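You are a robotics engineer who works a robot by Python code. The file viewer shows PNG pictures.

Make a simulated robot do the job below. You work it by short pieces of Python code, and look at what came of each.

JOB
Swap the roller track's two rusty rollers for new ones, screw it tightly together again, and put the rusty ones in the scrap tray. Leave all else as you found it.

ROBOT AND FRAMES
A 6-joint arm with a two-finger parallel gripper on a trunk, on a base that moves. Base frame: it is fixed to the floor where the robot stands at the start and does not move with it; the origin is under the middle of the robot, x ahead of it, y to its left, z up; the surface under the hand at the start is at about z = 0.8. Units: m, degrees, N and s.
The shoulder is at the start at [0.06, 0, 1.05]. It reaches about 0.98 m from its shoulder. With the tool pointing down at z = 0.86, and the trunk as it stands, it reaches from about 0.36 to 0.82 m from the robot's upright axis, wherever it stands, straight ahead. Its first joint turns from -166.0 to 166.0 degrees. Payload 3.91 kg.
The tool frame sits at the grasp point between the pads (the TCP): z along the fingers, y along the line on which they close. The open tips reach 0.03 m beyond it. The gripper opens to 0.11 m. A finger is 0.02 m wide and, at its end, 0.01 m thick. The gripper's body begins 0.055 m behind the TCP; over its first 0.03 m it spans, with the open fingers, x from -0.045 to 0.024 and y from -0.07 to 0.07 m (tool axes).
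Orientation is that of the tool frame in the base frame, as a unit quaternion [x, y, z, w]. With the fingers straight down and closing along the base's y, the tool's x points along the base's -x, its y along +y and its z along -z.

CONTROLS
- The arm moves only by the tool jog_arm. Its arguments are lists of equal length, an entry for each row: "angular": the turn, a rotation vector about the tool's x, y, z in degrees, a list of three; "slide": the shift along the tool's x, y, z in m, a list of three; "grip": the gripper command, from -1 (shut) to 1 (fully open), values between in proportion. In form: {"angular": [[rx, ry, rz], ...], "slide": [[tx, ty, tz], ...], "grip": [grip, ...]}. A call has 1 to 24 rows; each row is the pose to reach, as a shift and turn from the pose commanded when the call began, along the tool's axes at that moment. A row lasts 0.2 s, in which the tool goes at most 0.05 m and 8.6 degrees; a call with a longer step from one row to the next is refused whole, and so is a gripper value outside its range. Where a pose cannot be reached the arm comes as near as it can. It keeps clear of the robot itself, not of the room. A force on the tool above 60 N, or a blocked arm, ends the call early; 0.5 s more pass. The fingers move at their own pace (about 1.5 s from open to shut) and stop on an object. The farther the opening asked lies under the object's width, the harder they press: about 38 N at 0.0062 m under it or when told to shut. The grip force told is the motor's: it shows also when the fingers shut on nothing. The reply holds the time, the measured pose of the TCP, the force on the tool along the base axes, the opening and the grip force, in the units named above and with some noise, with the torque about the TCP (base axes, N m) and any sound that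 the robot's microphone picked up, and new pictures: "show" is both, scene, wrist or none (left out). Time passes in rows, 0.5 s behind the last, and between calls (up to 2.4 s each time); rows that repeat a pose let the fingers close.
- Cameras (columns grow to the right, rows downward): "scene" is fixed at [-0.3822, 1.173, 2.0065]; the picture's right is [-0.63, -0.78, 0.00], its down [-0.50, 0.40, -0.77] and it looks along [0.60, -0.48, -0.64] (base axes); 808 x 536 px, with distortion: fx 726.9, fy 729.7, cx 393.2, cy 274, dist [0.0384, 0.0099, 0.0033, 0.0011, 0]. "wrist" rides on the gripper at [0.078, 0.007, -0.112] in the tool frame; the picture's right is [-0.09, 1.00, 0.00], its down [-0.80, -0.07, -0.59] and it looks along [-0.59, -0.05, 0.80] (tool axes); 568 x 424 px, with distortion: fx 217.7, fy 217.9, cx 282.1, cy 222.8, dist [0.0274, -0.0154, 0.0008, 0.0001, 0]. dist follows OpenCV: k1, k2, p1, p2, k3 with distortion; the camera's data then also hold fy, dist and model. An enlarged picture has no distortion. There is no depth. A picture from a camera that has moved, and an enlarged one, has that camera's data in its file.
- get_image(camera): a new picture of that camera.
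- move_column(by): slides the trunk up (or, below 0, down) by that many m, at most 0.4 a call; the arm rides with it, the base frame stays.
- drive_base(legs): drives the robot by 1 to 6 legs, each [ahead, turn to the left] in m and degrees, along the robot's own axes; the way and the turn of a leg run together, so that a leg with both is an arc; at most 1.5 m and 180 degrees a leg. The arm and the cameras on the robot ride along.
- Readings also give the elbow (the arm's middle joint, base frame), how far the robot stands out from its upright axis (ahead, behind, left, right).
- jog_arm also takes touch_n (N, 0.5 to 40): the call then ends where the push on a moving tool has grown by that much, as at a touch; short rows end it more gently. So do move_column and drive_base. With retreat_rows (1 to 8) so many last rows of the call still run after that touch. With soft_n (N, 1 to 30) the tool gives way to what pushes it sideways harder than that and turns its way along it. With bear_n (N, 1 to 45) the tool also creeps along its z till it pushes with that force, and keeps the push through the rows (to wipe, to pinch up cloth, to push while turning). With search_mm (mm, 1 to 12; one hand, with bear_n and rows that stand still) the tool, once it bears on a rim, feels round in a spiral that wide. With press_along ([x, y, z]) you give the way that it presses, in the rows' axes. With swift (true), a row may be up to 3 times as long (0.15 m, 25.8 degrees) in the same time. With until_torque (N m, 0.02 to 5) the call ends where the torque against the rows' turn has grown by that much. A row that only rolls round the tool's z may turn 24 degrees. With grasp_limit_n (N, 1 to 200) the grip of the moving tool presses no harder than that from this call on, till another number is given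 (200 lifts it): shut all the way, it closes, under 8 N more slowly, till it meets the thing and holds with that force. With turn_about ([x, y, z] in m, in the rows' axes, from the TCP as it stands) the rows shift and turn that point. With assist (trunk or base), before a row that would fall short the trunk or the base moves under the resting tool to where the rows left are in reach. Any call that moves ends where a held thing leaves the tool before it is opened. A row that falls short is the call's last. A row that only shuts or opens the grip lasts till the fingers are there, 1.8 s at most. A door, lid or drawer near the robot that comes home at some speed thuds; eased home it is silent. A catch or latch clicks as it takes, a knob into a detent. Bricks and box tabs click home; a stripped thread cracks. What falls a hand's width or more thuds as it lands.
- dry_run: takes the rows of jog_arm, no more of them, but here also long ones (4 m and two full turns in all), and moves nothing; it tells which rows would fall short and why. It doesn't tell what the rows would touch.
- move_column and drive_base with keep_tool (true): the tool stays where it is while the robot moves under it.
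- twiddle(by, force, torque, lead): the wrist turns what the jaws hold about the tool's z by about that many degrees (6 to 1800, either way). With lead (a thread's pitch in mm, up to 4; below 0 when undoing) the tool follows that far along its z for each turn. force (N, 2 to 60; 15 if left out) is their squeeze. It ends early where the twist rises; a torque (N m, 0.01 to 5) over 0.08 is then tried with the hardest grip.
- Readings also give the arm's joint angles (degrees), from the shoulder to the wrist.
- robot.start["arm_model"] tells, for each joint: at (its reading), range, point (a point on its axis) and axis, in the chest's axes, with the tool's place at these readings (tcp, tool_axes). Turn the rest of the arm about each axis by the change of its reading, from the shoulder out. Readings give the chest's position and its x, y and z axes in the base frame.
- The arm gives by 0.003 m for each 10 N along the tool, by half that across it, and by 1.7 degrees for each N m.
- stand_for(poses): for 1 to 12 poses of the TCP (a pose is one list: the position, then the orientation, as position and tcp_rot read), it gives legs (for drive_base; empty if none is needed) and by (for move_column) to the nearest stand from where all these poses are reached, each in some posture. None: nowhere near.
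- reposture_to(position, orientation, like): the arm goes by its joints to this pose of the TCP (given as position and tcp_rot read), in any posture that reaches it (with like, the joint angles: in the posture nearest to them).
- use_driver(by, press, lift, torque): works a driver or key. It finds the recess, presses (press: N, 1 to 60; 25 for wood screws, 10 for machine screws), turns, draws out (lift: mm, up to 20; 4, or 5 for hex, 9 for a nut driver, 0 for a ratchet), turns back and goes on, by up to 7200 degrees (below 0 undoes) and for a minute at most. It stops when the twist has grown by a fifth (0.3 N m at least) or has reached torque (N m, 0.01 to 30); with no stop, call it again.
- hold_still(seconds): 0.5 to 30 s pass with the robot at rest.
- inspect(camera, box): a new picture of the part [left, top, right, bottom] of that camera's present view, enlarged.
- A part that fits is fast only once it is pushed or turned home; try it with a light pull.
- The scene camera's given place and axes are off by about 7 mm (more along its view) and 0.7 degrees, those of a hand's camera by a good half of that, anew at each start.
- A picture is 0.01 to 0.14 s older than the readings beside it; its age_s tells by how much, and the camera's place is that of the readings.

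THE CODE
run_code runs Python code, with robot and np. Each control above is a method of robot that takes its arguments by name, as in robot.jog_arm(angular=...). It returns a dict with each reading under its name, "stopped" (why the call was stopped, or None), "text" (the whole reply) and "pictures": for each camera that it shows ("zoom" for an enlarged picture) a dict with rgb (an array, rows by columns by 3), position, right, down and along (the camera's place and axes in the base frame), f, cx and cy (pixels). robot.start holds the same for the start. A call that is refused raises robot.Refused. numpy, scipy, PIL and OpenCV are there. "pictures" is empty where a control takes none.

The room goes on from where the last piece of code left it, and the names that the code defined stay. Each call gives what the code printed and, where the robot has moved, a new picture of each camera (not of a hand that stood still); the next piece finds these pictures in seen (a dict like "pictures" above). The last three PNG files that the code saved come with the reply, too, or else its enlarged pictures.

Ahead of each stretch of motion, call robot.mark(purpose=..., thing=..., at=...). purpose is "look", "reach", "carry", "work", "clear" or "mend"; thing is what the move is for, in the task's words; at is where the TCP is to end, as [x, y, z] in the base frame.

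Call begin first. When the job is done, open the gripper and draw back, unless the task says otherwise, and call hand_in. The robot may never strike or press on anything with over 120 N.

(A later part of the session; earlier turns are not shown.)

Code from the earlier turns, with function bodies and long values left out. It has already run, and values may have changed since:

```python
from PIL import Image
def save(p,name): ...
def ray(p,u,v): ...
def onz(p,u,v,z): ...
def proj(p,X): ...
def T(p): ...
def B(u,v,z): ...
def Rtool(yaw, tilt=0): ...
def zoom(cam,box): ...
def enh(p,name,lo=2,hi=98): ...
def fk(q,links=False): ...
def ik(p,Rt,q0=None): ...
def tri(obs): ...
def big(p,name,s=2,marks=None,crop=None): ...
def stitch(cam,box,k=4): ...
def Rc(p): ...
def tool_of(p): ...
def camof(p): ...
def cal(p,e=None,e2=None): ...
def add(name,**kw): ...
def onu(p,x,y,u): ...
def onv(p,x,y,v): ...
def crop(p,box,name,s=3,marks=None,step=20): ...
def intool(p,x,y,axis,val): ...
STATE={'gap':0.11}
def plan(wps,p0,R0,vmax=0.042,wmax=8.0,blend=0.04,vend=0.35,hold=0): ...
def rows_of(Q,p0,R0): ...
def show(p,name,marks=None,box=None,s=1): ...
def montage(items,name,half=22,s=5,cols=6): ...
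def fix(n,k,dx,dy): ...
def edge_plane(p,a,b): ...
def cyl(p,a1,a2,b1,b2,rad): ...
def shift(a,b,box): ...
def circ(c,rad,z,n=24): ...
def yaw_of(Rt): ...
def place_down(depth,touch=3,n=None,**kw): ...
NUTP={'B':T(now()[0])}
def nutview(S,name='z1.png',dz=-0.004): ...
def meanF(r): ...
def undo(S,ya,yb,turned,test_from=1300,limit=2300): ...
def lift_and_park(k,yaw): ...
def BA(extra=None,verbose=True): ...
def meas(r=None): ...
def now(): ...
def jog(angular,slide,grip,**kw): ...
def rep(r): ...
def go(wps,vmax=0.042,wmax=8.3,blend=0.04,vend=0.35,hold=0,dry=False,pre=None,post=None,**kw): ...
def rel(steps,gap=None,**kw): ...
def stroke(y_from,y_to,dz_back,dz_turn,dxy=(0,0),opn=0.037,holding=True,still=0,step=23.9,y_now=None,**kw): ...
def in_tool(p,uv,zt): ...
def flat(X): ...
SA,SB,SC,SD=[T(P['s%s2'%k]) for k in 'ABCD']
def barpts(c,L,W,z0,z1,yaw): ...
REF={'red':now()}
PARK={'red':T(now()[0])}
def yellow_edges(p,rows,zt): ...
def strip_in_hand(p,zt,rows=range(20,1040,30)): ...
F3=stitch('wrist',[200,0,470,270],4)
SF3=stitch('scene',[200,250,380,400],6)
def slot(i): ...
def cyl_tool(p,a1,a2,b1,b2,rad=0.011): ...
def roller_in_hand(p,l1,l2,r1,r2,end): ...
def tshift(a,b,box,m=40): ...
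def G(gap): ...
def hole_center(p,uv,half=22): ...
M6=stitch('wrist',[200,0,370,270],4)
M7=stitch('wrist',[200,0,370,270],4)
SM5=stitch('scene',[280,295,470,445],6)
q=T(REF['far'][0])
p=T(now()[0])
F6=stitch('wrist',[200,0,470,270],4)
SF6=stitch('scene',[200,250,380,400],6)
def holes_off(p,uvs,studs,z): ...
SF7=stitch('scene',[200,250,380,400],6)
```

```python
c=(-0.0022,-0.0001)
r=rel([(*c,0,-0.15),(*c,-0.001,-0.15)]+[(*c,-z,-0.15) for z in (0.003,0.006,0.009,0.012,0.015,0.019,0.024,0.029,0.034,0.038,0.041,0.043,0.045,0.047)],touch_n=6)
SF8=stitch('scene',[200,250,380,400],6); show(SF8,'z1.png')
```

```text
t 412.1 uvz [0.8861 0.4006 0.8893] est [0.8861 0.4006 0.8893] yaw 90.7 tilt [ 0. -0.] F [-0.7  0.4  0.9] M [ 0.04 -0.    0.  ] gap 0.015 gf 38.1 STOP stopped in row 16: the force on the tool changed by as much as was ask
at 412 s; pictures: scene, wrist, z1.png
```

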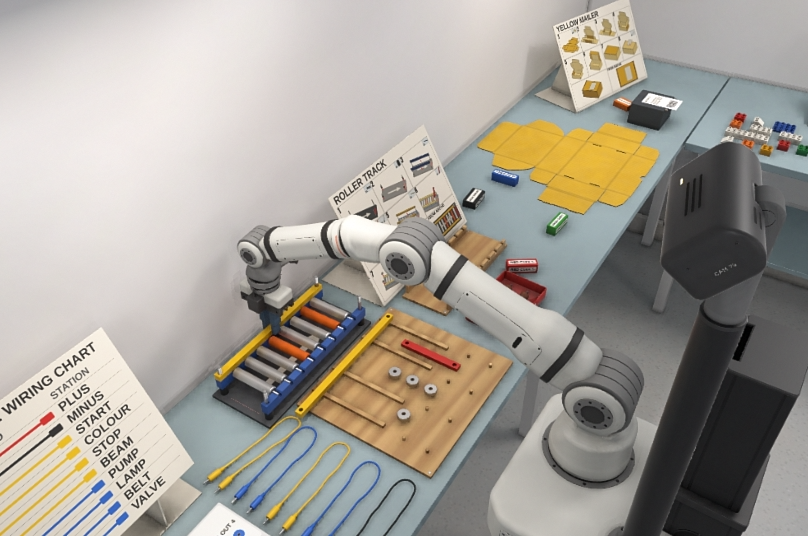

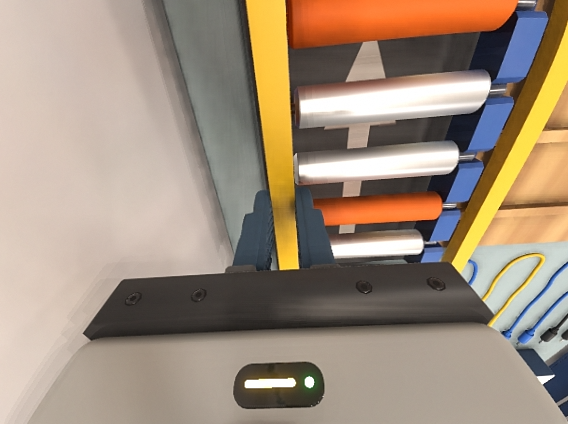

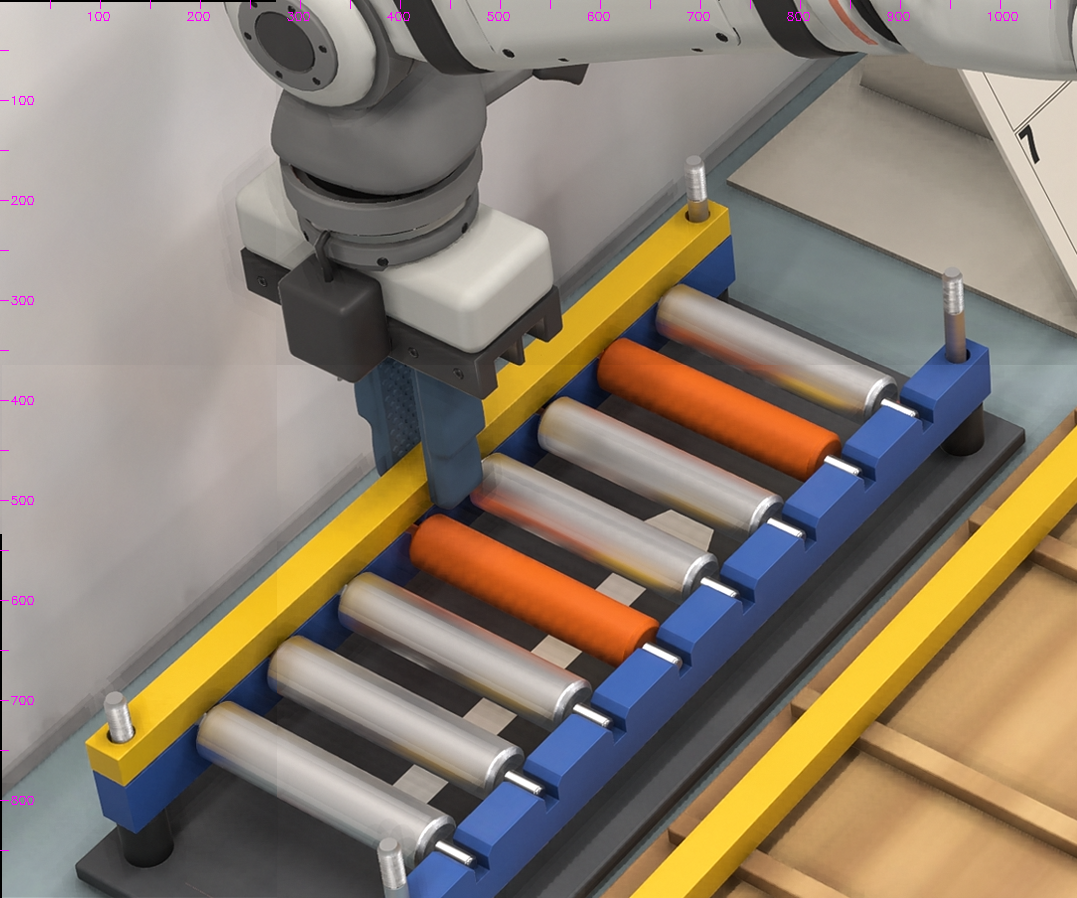

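```python
import inspect as _i
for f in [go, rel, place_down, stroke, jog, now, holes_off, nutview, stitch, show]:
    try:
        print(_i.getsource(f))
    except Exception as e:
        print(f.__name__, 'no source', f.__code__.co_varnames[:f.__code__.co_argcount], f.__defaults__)
print(now(), STATE, PARK, REF, NUTP)
p=stitch('scene',[180,200,520,480],3)
show(p,'cur',[])
```

```text
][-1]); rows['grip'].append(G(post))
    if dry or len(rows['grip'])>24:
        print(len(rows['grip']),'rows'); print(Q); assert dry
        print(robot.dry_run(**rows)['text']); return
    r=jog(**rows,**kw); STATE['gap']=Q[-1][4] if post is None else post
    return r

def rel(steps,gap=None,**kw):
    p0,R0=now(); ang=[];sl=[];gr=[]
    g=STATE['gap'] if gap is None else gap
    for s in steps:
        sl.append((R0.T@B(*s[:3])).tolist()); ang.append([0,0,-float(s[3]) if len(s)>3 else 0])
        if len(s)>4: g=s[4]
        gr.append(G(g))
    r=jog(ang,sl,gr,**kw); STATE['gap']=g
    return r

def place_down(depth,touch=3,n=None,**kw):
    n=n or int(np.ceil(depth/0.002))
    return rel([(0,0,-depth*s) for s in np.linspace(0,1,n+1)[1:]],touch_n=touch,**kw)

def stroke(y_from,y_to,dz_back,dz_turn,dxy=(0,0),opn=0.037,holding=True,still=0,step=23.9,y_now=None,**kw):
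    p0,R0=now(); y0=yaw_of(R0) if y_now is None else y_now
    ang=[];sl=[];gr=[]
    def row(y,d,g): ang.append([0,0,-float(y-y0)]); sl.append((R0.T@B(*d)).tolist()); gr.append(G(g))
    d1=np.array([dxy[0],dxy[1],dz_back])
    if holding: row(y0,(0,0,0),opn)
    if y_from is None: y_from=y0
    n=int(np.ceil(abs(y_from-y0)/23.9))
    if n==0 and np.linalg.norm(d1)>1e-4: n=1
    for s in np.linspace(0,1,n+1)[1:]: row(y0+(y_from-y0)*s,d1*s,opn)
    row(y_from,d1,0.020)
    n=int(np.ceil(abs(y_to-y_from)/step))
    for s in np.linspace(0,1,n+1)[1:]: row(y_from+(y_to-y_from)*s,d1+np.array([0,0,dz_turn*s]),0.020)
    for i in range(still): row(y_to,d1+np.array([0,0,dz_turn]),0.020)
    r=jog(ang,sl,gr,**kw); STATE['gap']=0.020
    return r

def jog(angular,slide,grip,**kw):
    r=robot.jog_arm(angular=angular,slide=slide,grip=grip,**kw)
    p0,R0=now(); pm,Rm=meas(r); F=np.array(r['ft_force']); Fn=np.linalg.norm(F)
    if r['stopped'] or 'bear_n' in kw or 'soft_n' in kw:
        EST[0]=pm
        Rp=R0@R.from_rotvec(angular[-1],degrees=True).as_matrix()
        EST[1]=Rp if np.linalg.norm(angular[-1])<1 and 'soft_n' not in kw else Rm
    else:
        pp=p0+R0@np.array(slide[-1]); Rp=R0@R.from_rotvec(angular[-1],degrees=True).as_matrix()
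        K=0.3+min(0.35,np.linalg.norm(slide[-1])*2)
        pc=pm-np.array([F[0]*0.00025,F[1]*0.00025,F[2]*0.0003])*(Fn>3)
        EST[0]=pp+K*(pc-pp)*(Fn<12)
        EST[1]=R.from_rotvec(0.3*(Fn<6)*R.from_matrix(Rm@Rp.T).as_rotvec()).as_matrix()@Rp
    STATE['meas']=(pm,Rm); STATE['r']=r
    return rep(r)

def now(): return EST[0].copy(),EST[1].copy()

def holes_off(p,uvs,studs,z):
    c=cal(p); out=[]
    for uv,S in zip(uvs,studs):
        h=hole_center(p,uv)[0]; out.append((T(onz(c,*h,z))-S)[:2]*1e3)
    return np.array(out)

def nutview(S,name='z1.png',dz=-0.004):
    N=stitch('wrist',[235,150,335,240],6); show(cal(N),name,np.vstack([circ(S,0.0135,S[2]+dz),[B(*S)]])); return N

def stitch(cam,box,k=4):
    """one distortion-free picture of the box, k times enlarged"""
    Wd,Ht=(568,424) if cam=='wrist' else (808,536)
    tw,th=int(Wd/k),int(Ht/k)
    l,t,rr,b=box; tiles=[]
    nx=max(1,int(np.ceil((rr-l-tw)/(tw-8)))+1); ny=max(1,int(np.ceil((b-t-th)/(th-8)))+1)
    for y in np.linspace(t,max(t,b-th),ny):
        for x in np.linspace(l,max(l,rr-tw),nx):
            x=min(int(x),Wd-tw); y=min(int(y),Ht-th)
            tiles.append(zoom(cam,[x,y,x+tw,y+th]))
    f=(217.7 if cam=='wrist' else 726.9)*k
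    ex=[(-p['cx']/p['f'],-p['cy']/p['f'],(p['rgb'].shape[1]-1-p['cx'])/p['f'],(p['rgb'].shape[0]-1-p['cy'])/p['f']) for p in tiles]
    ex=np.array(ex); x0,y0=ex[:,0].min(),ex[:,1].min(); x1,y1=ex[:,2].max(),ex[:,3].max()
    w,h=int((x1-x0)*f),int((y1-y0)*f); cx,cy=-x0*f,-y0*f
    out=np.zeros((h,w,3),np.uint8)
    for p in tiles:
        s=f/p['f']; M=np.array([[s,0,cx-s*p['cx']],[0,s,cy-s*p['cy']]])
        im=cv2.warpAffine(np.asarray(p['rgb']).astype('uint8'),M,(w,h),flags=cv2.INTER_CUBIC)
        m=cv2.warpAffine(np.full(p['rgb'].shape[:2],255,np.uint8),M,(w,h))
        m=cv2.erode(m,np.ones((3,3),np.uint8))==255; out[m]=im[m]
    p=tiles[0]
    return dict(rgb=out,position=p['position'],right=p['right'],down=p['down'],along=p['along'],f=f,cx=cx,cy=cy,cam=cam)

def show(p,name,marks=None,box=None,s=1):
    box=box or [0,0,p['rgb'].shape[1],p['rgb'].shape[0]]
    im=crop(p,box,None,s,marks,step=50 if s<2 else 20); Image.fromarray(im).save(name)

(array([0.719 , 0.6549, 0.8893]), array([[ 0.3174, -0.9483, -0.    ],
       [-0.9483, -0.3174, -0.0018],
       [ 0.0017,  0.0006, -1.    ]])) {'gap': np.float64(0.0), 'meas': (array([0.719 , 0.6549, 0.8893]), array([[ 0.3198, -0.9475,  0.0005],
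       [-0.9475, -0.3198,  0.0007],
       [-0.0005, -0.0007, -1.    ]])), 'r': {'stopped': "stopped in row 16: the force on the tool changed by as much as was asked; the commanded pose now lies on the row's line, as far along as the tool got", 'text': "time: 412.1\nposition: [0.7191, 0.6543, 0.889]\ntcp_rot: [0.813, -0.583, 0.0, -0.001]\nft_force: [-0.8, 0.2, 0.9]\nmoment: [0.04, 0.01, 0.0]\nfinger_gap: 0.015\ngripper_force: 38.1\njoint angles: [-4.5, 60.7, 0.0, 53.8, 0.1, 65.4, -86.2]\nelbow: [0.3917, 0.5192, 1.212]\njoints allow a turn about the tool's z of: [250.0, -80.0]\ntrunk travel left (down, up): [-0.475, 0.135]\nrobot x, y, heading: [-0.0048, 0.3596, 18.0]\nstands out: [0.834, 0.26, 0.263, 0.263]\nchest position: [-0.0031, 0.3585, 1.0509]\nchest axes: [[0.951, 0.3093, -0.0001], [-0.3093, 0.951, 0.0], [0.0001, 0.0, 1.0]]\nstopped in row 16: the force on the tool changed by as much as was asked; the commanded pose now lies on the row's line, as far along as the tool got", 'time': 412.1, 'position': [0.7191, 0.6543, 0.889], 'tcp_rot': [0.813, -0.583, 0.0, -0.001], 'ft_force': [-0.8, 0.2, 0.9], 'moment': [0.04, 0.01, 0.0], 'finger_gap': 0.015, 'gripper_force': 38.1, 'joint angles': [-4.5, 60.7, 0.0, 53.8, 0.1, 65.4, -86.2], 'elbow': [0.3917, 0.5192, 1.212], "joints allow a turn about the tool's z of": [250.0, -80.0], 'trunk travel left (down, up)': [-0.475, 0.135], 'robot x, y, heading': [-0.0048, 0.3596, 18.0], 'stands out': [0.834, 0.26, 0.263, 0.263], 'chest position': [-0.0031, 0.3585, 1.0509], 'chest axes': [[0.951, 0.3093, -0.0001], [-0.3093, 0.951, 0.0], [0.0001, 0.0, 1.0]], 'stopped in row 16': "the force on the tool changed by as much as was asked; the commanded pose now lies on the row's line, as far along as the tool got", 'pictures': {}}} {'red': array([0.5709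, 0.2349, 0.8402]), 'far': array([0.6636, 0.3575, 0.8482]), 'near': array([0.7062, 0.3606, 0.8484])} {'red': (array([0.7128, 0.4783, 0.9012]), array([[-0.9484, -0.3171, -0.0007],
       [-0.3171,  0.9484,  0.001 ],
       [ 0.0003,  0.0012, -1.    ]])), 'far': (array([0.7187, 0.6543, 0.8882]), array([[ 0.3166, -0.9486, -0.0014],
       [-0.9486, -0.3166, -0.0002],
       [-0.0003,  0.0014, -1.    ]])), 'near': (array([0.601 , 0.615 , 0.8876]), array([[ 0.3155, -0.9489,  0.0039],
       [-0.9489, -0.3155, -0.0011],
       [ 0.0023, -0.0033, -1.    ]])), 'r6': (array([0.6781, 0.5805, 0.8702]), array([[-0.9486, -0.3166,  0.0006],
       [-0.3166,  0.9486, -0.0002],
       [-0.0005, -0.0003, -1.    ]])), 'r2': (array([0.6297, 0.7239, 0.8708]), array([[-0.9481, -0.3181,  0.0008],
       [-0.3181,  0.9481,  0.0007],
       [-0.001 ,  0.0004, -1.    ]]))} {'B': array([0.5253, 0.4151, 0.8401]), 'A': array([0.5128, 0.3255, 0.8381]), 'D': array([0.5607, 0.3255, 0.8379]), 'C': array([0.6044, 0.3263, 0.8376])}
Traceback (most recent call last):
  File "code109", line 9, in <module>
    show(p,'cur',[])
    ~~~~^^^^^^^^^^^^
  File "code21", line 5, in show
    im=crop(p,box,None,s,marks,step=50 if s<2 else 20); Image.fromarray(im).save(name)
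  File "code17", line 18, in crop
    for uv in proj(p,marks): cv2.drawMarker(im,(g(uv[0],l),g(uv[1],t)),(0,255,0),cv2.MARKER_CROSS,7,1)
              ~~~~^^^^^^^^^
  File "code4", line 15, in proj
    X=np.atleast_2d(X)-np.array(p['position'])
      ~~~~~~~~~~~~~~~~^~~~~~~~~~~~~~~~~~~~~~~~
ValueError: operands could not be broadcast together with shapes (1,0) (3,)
at 412 s; pictures: 845_zoom.png, 846_zoom.png, 847_zoom.png
```

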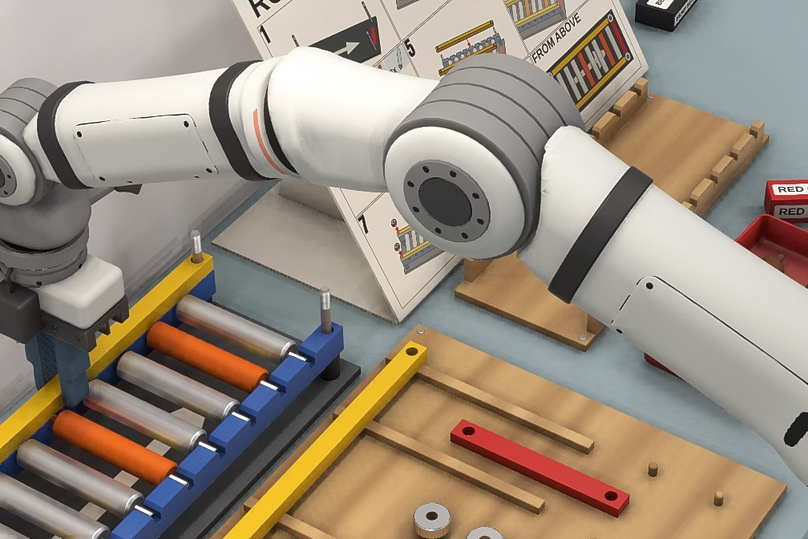

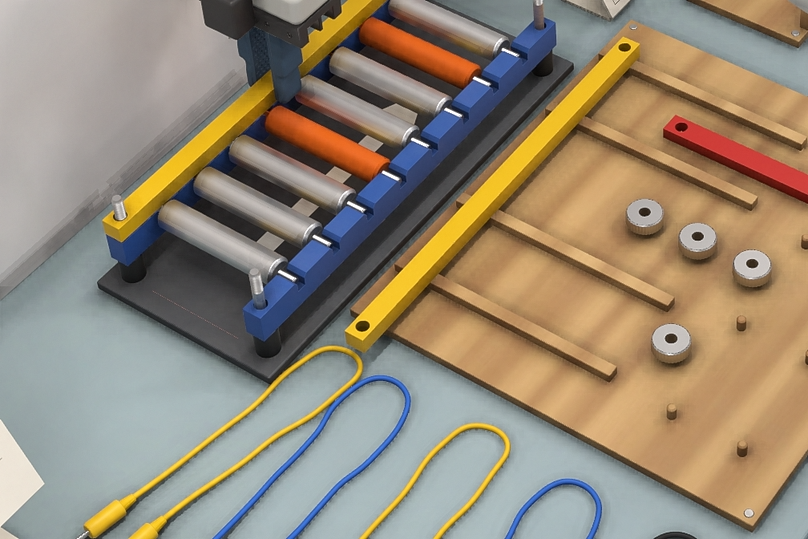

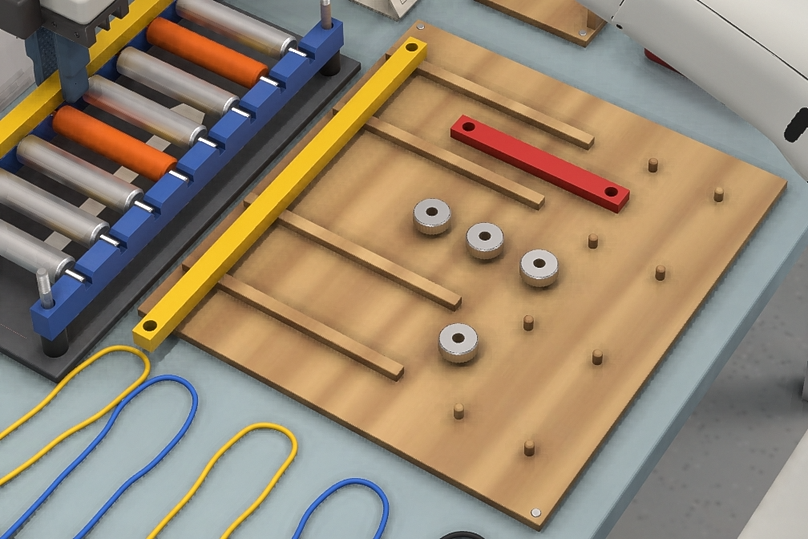

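```python
p=stitch('scene',[200,250,380,420],6)
Image.fromarray(p['rgb']).save('cur.png'); print(p['rgb'].shape)
```

```text
(1017, 1077, 3)
at 412 s; pictures: cur.png
```

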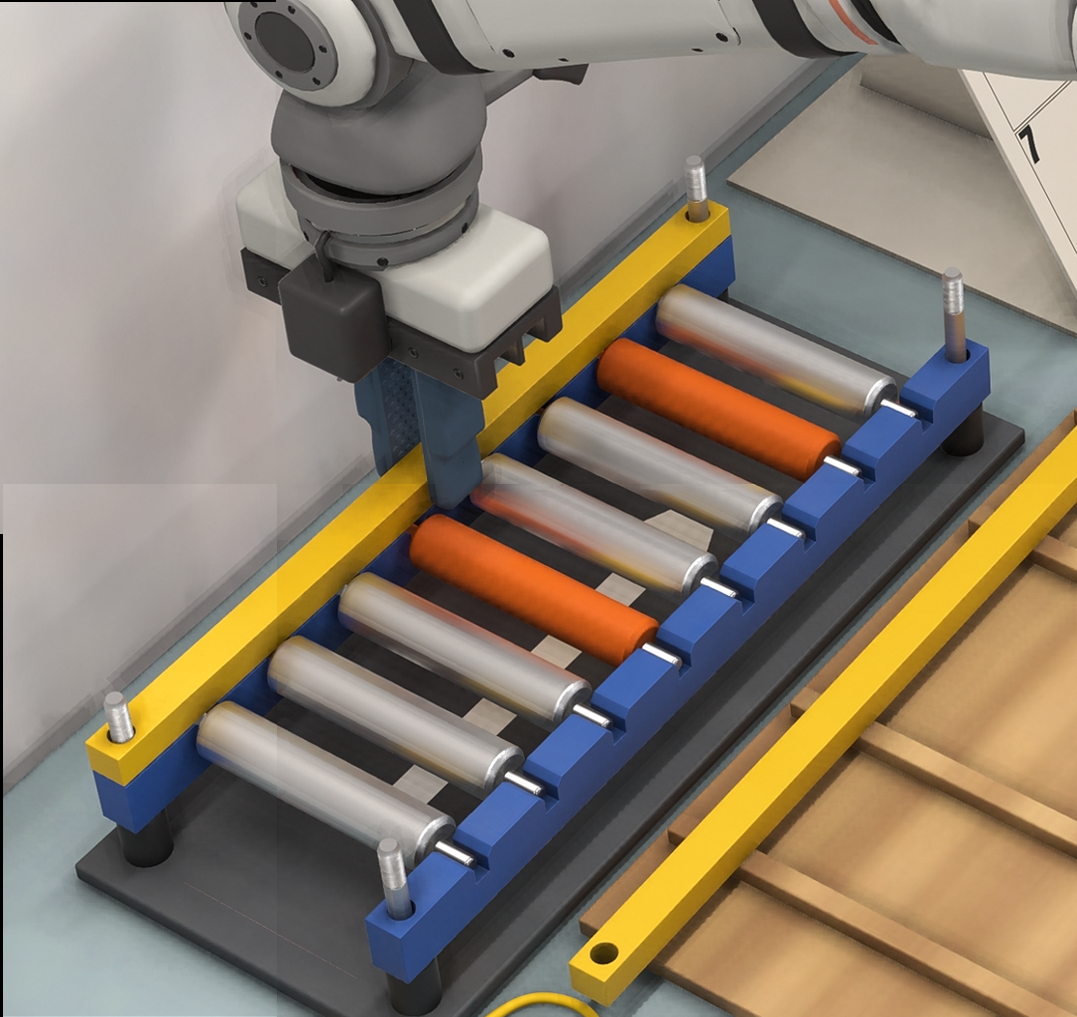

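```python
p=stitch('scene',[280,290,420,425],6)
Image.fromarray(p['rgb']).save('cur.png'); print(p['rgb'].shape)
c=cal(p)
zt=0.8177+0.014
print(proj(c,np.array([B(0.7074,0.3605+0.165,zt),B(0.7074,0.3605-0.165,zt)])))
hs=[]
for uv in proj(c,np.array([B(0.7058,0.3605+0.165,zt),B(0.709,0.3605-0.165,zt)])):
    h,e=hole_center(p,uv); hs.append(T(onz(c,*h,zt))); print(h,e,hs[-1])
hs=np.array(hs); print(hs.mean(0),np.degrees(np.arctan2(hs[1,0]-hs[0,0],hs[0,1]-hs[1,1])),np.linalg.norm(hs[0]-hs[1]))
```

```text
(808, 838, 3)
[[119.7672 712.0261]
 [652.2625 160.5359]]
[125.2994 714.3716] [20.9 27.9] [0.7052 0.5253 0.8317]
[647.4684 159.1086] [16.  23.7] [0.7094 0.1958 0.8317]
[0.7073 0.3606 0.8317] 0.7429291077486146 0.32944924445468976
at 412 s; pictures: cur.png
```

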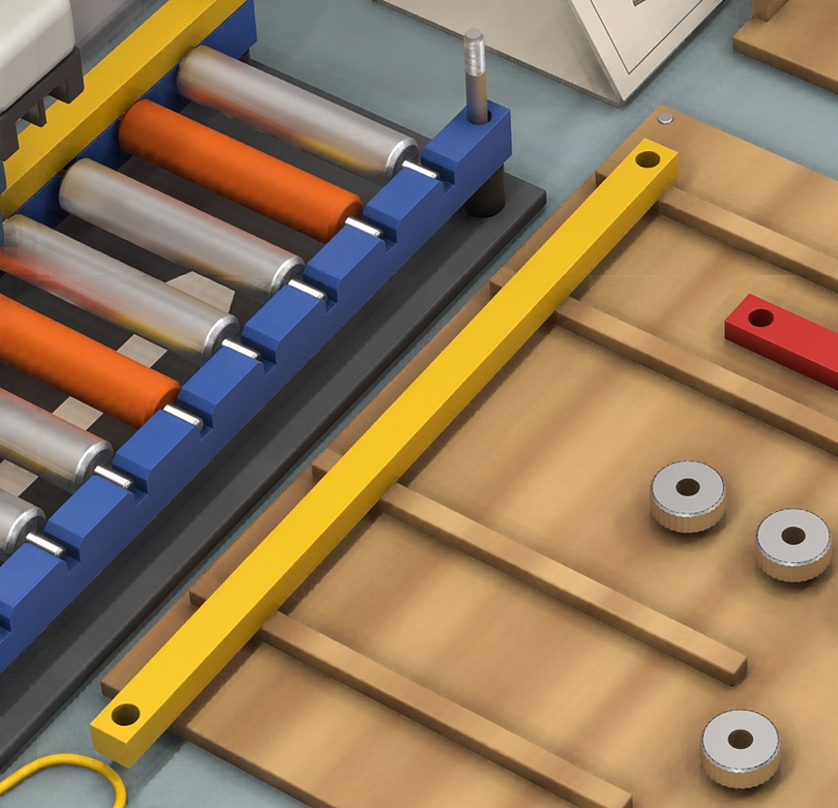

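```python
robot.mark(purpose='reach',thing='near yellow strip',at=B(0.7066,0.3606,0.8484).tolist())
r=go([(0.8861,0.4006,0.935,90.7,0.028),(0.7066,0.3606,0.935,90.6,0.028),(0.7066,0.3606,0.8484,90.6,0.028)],pre=0.028,blend=0.025,vmax=0.042)
W=stitch('wrist',[200,0,370,270],4); montage
Image.fromarray(W['rgb']).save('w.png')
p=stitch('scene',[280,290,420,425],6); Image.fromarray(p['rgb']).save('cur.png')
```

```text
t 414.7 uvz [0.7062 0.3614 0.847 ] est [0.7063 0.3611 0.8475] yaw 90.7 tilt [ 0. -0.] F [0.4 0.6 0.6] M [ 0.01 -0.    0.03] gap 0.0279 gf 0.1
at 415 s; pictures: scene, wrist, w.png, cur.png
```

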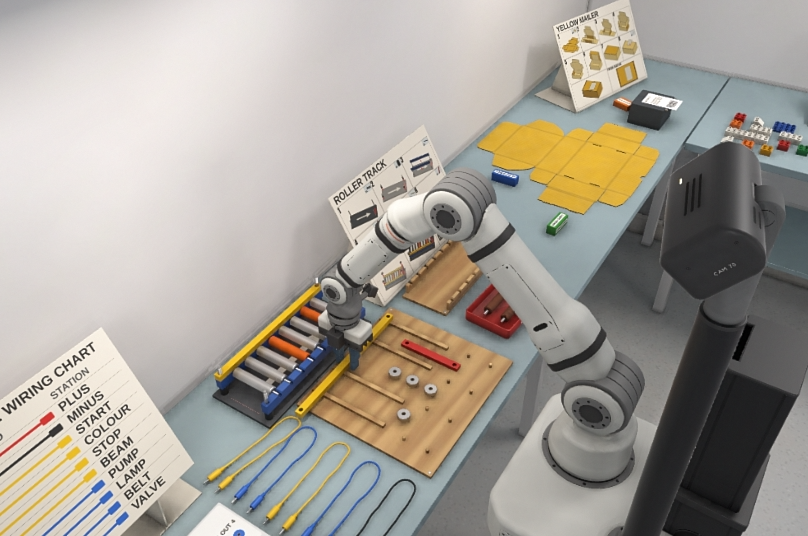

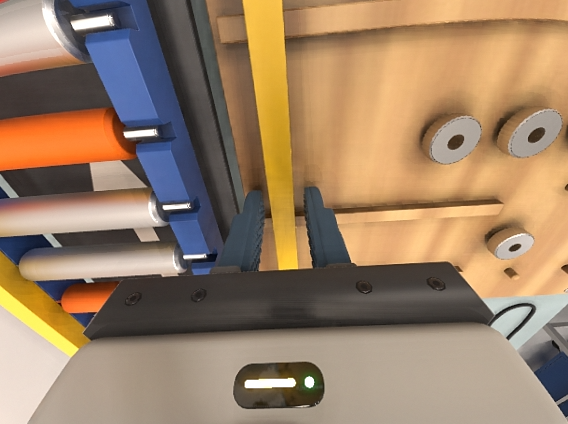

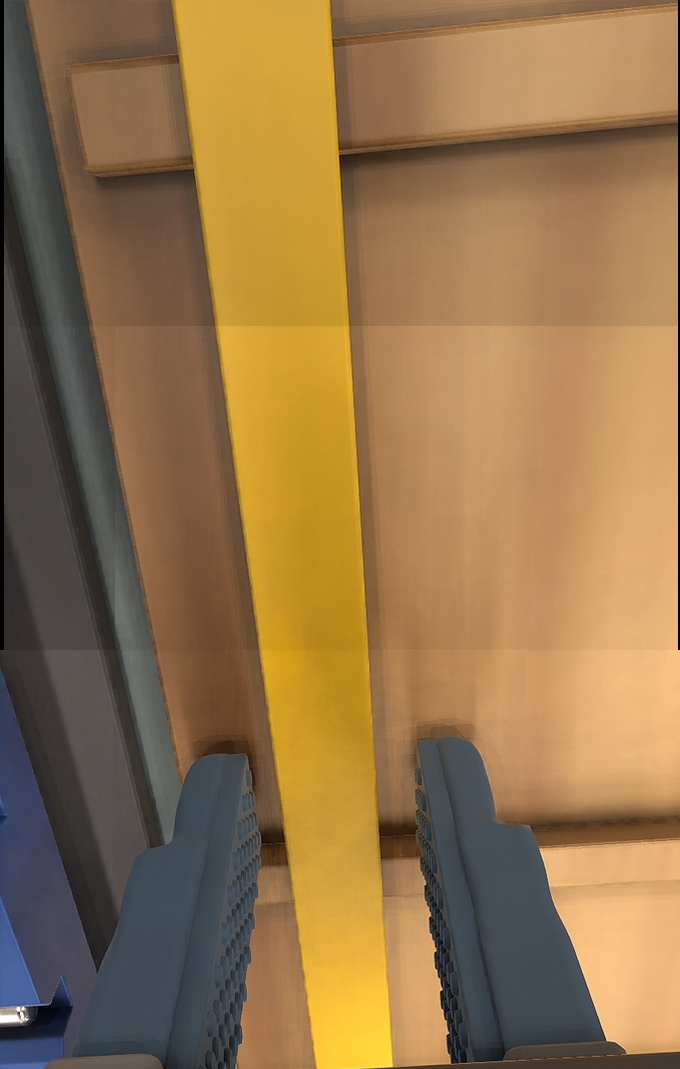

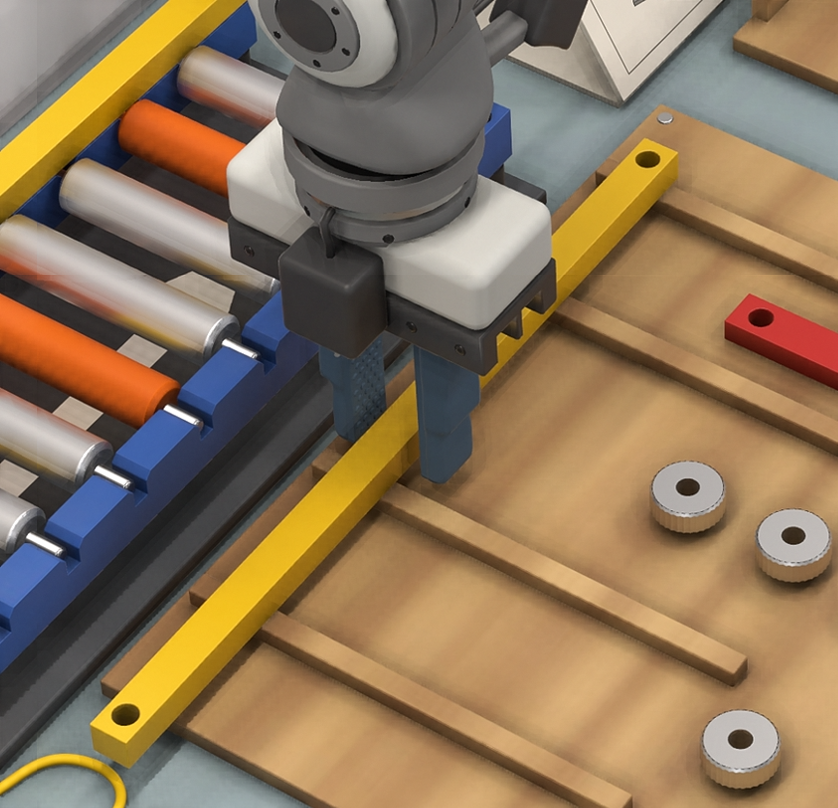

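```python
robot.mark(purpose='carry',thing='near yellow strip',at=B(0.761,0.3995,0.889).tolist())
r=go([(0.7063,0.3611,0.955,90.7,0.0),(0.7608,0.3995,0.955,90.55,0.0),(0.7608,0.3995,0.937,90.55,0.0)],pre=0.0,blend=0.02,vmax=0.022)
p=stitch('scene',[200,250,380,420],6); Image.fromarray(p['rgb']).save('cur.png')
W=stitch('wrist',[200,0,370,270],4); Image.fromarray(W['rgb']).save('w.png')
```

```text
t 417.4 uvz [0.7238 0.3723 0.9576] est [0.7238 0.3723 0.9576] yaw 90.6 tilt [ 0.1 -0.2] F [-0.1 -0.1  0.6] M [ 0.06 -0.02  0.  ] gap 0.0 gf 29.7 STOP stopped in row 9: the held thing left the tool; the commanded pose is
at 417 s; pictures: scene, wrist, cur.png, w.png
```

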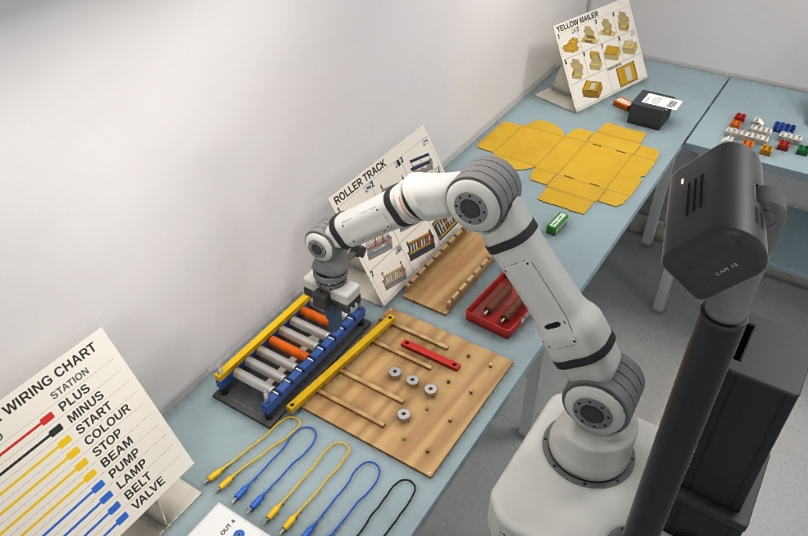

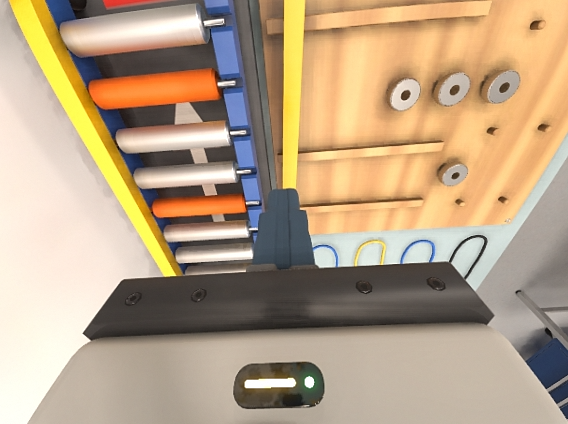

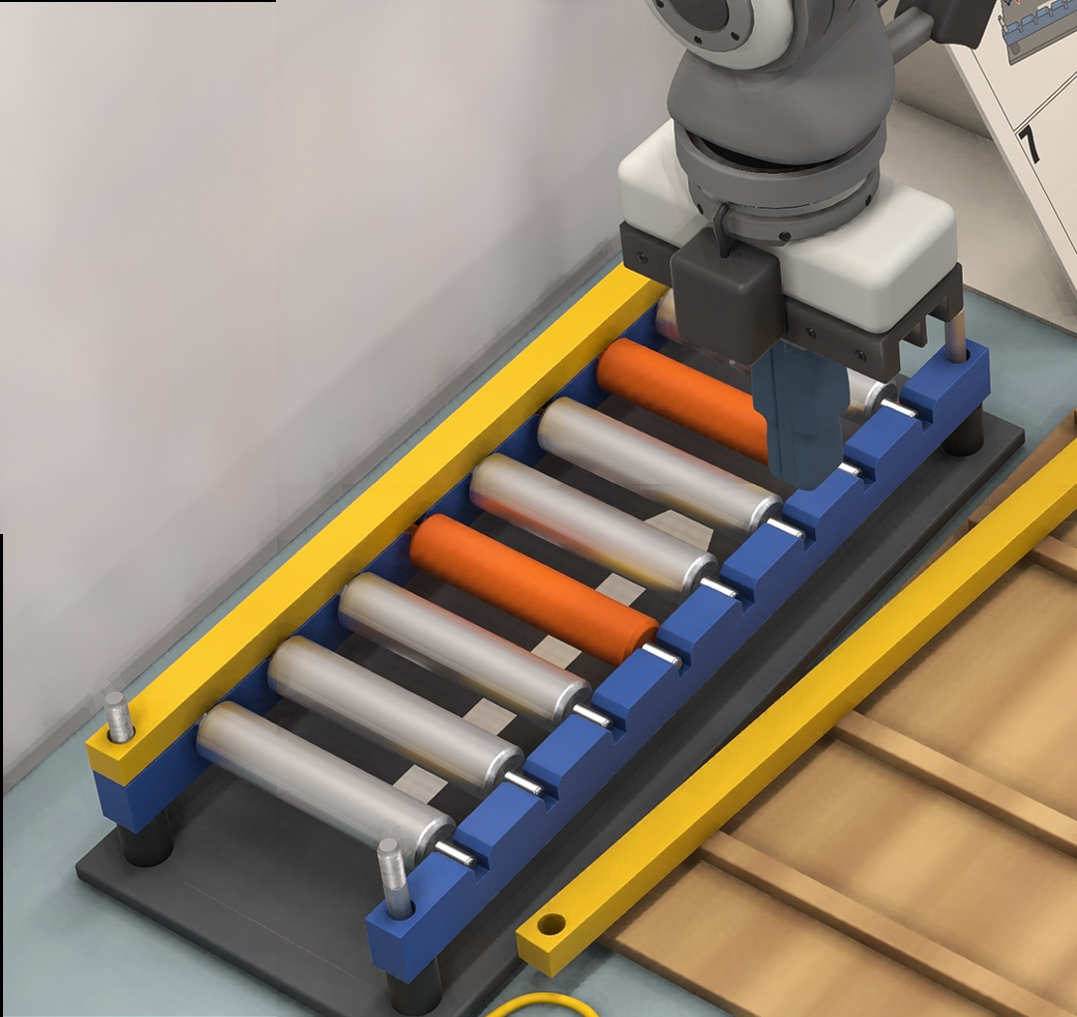

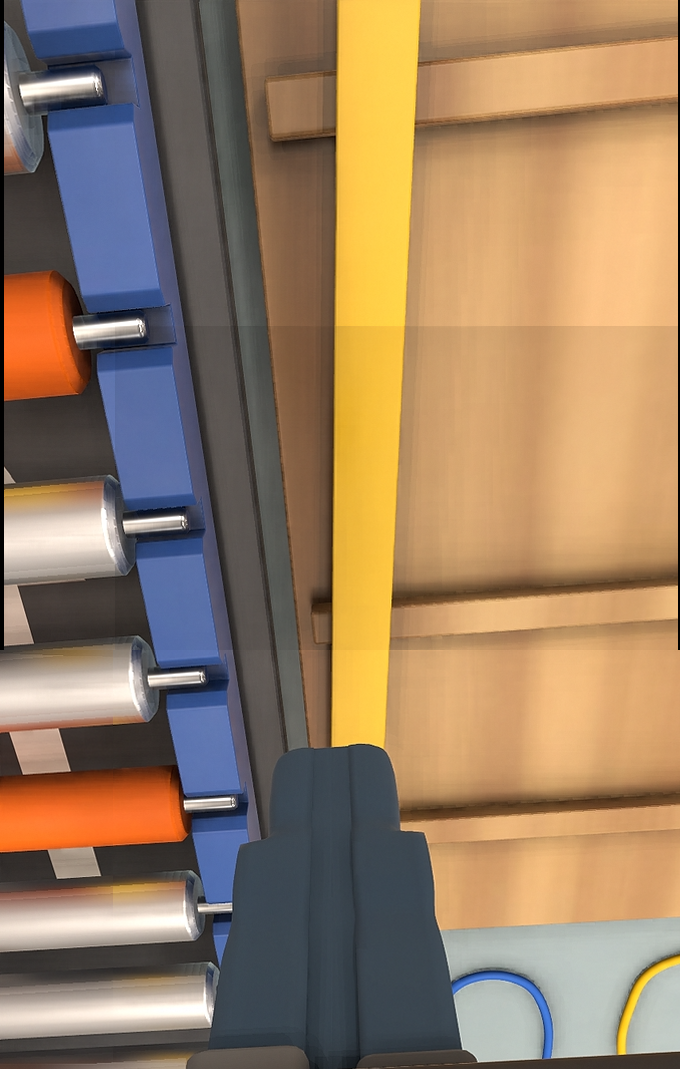

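```python
print(r['text'])
p=stitch('scene',[270,290,420,425],6)
Image.fromarray(p['rgb']).save('cur.png'); print(p['rgb'].shape)
```

```text
time: 417.4
position: [0.5727, 0.5774, 0.9575]
tcp_rot: [0.812, -0.583, 0.0, -0.002]
ft_force: [-0.1, -0.1, 0.6]
moment: [0.06, 0.0, 0.0]
finger_gap: 0.0
gripper_force: 29.7
joint angles: [-3.0, 32.7, 0.0, 96.6, 0.1, 50.6, -87.6]
elbow: [0.2837, 0.4676, 1.3682]
joints allow a turn about the tool's z of: [260.0, -80.0]
trunk travel left (down, up): [-0.475, 0.135]
robot x, y, heading: [-0.0048, 0.3596, 18.0]
stands out: [0.672, 0.26, 0.263, 0.263]
chest position: [-0.0041, 0.3585, 1.0512]
chest axes: [[0.951, 0.3093, 0.0015], [-0.3093, 0.951, 0.0009], [-0.0012, -0.0013, 1.0]]
stopped in row 9: the held thing left the tool; the commanded pose is now the measured one
(808, 898, 3)
at 417 s; pictures: cur.png
```

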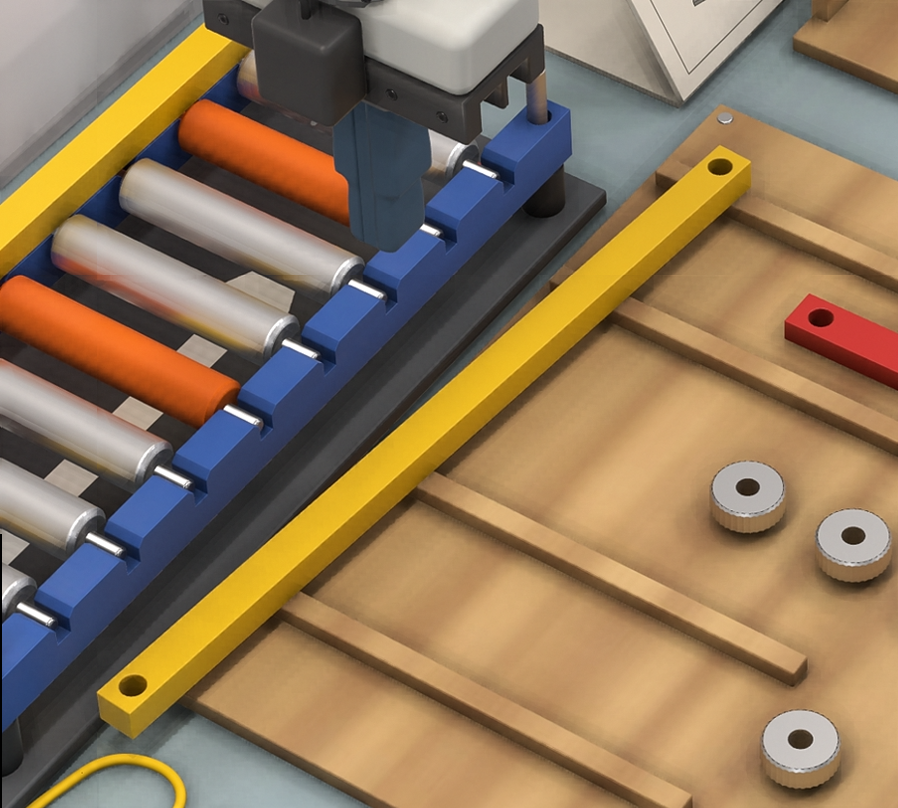

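```python
c=cal(p); zt=0.8317; hs=[]
for uv in [(133,685),(720,166)]:
    h,e=hole_center(p,uv); hs.append(T(onz(c,*h,zt))); print(h,e,hs[-1])
hs=np.array(hs); print(hs.mean(0),np.degrees(np.arctan2(hs[1,0]-hs[0,0],hs[0,1]-hs[1,1])),np.linalg.norm(hs[0]-hs[1]))
import linecache
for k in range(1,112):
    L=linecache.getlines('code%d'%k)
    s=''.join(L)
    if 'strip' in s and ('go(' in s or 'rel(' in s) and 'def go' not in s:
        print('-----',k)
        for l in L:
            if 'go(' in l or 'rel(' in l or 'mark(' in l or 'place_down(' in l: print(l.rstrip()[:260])
```

```text
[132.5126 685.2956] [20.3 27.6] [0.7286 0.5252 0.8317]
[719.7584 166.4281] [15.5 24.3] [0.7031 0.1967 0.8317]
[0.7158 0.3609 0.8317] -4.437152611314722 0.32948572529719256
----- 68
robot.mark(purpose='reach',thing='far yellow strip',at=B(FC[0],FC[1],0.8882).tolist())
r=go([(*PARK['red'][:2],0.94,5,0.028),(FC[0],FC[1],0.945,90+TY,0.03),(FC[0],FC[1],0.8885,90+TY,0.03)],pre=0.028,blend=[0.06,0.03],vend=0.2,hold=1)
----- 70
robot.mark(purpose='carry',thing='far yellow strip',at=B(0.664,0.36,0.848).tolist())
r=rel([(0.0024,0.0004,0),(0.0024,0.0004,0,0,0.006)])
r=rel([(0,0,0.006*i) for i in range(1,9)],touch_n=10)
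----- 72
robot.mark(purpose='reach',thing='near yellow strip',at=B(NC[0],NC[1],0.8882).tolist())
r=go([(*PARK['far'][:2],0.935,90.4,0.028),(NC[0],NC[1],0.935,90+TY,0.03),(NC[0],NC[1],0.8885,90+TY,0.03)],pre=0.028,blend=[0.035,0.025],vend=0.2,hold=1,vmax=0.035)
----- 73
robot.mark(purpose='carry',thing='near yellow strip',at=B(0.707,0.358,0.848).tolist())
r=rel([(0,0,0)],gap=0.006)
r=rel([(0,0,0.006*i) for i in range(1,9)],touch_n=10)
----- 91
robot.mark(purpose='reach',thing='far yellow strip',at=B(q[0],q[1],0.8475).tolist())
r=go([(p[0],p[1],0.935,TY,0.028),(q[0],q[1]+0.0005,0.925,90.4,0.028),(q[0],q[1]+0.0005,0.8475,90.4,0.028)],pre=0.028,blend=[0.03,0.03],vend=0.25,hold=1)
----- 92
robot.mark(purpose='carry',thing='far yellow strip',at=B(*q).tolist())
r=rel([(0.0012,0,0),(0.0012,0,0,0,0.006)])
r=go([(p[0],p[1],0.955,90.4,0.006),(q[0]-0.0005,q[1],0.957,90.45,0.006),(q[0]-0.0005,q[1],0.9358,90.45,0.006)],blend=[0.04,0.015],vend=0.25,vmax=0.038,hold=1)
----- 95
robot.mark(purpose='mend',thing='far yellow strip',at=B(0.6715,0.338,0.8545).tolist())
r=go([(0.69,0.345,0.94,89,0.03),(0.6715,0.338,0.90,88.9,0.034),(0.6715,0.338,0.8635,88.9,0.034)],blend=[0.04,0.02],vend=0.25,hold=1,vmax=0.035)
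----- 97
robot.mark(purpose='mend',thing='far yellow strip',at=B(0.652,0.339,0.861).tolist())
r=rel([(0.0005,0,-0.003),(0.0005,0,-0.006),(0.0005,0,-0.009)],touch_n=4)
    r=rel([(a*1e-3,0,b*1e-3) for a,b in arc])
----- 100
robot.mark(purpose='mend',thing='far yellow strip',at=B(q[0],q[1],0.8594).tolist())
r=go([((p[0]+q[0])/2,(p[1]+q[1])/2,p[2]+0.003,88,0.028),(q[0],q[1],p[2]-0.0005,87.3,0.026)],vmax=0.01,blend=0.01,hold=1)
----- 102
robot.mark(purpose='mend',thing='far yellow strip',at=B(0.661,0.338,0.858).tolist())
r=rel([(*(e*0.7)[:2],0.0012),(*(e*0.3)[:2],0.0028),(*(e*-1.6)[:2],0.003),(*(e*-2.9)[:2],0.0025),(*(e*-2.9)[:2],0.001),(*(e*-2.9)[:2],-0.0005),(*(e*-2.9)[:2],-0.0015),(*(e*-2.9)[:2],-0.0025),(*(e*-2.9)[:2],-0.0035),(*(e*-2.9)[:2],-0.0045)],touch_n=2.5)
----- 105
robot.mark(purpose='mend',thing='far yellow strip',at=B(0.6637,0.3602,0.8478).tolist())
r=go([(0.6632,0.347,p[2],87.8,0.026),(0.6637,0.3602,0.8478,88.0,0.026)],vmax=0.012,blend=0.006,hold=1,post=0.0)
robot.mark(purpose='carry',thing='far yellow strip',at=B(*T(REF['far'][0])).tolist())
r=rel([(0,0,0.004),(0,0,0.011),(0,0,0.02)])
at 417 s; pictures: none, as the robot has not moved
```

```python
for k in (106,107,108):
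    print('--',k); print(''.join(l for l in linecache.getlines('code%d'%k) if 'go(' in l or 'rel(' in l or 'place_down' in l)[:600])
robot.mark(purpose='mend',thing='near yellow strip',at=B(0.7156,0.3609,0.8468).tolist())
r=go([(0.7156,0.3609,0.90,85.5,0.026),(0.7156,0.3609,0.8472,85.5,0.026)],blend=0.02,vmax=0.03,vend=0.25,hold=1)
W=stitch('wrist',[200,0,370,270],4); Image.fromarray(W['rgb']).save('w.png')
p=stitch('scene',[270,290,420,425],6); Image.fromarray(p['rgb']).save('cur.png')
```

```text
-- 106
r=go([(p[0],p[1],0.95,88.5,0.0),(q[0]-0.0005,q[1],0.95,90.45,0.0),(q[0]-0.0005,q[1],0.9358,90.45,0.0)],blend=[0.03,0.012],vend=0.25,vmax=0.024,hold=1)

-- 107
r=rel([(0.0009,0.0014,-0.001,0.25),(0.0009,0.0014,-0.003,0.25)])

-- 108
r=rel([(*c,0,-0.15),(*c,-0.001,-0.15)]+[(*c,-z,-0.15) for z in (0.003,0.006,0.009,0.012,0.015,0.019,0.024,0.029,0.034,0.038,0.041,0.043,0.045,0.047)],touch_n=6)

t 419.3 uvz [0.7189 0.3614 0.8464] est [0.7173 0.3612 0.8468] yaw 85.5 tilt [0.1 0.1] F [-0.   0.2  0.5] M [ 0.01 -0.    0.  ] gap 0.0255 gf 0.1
at 419 s; pictures: scene, wrist, w.png, cur.png
```

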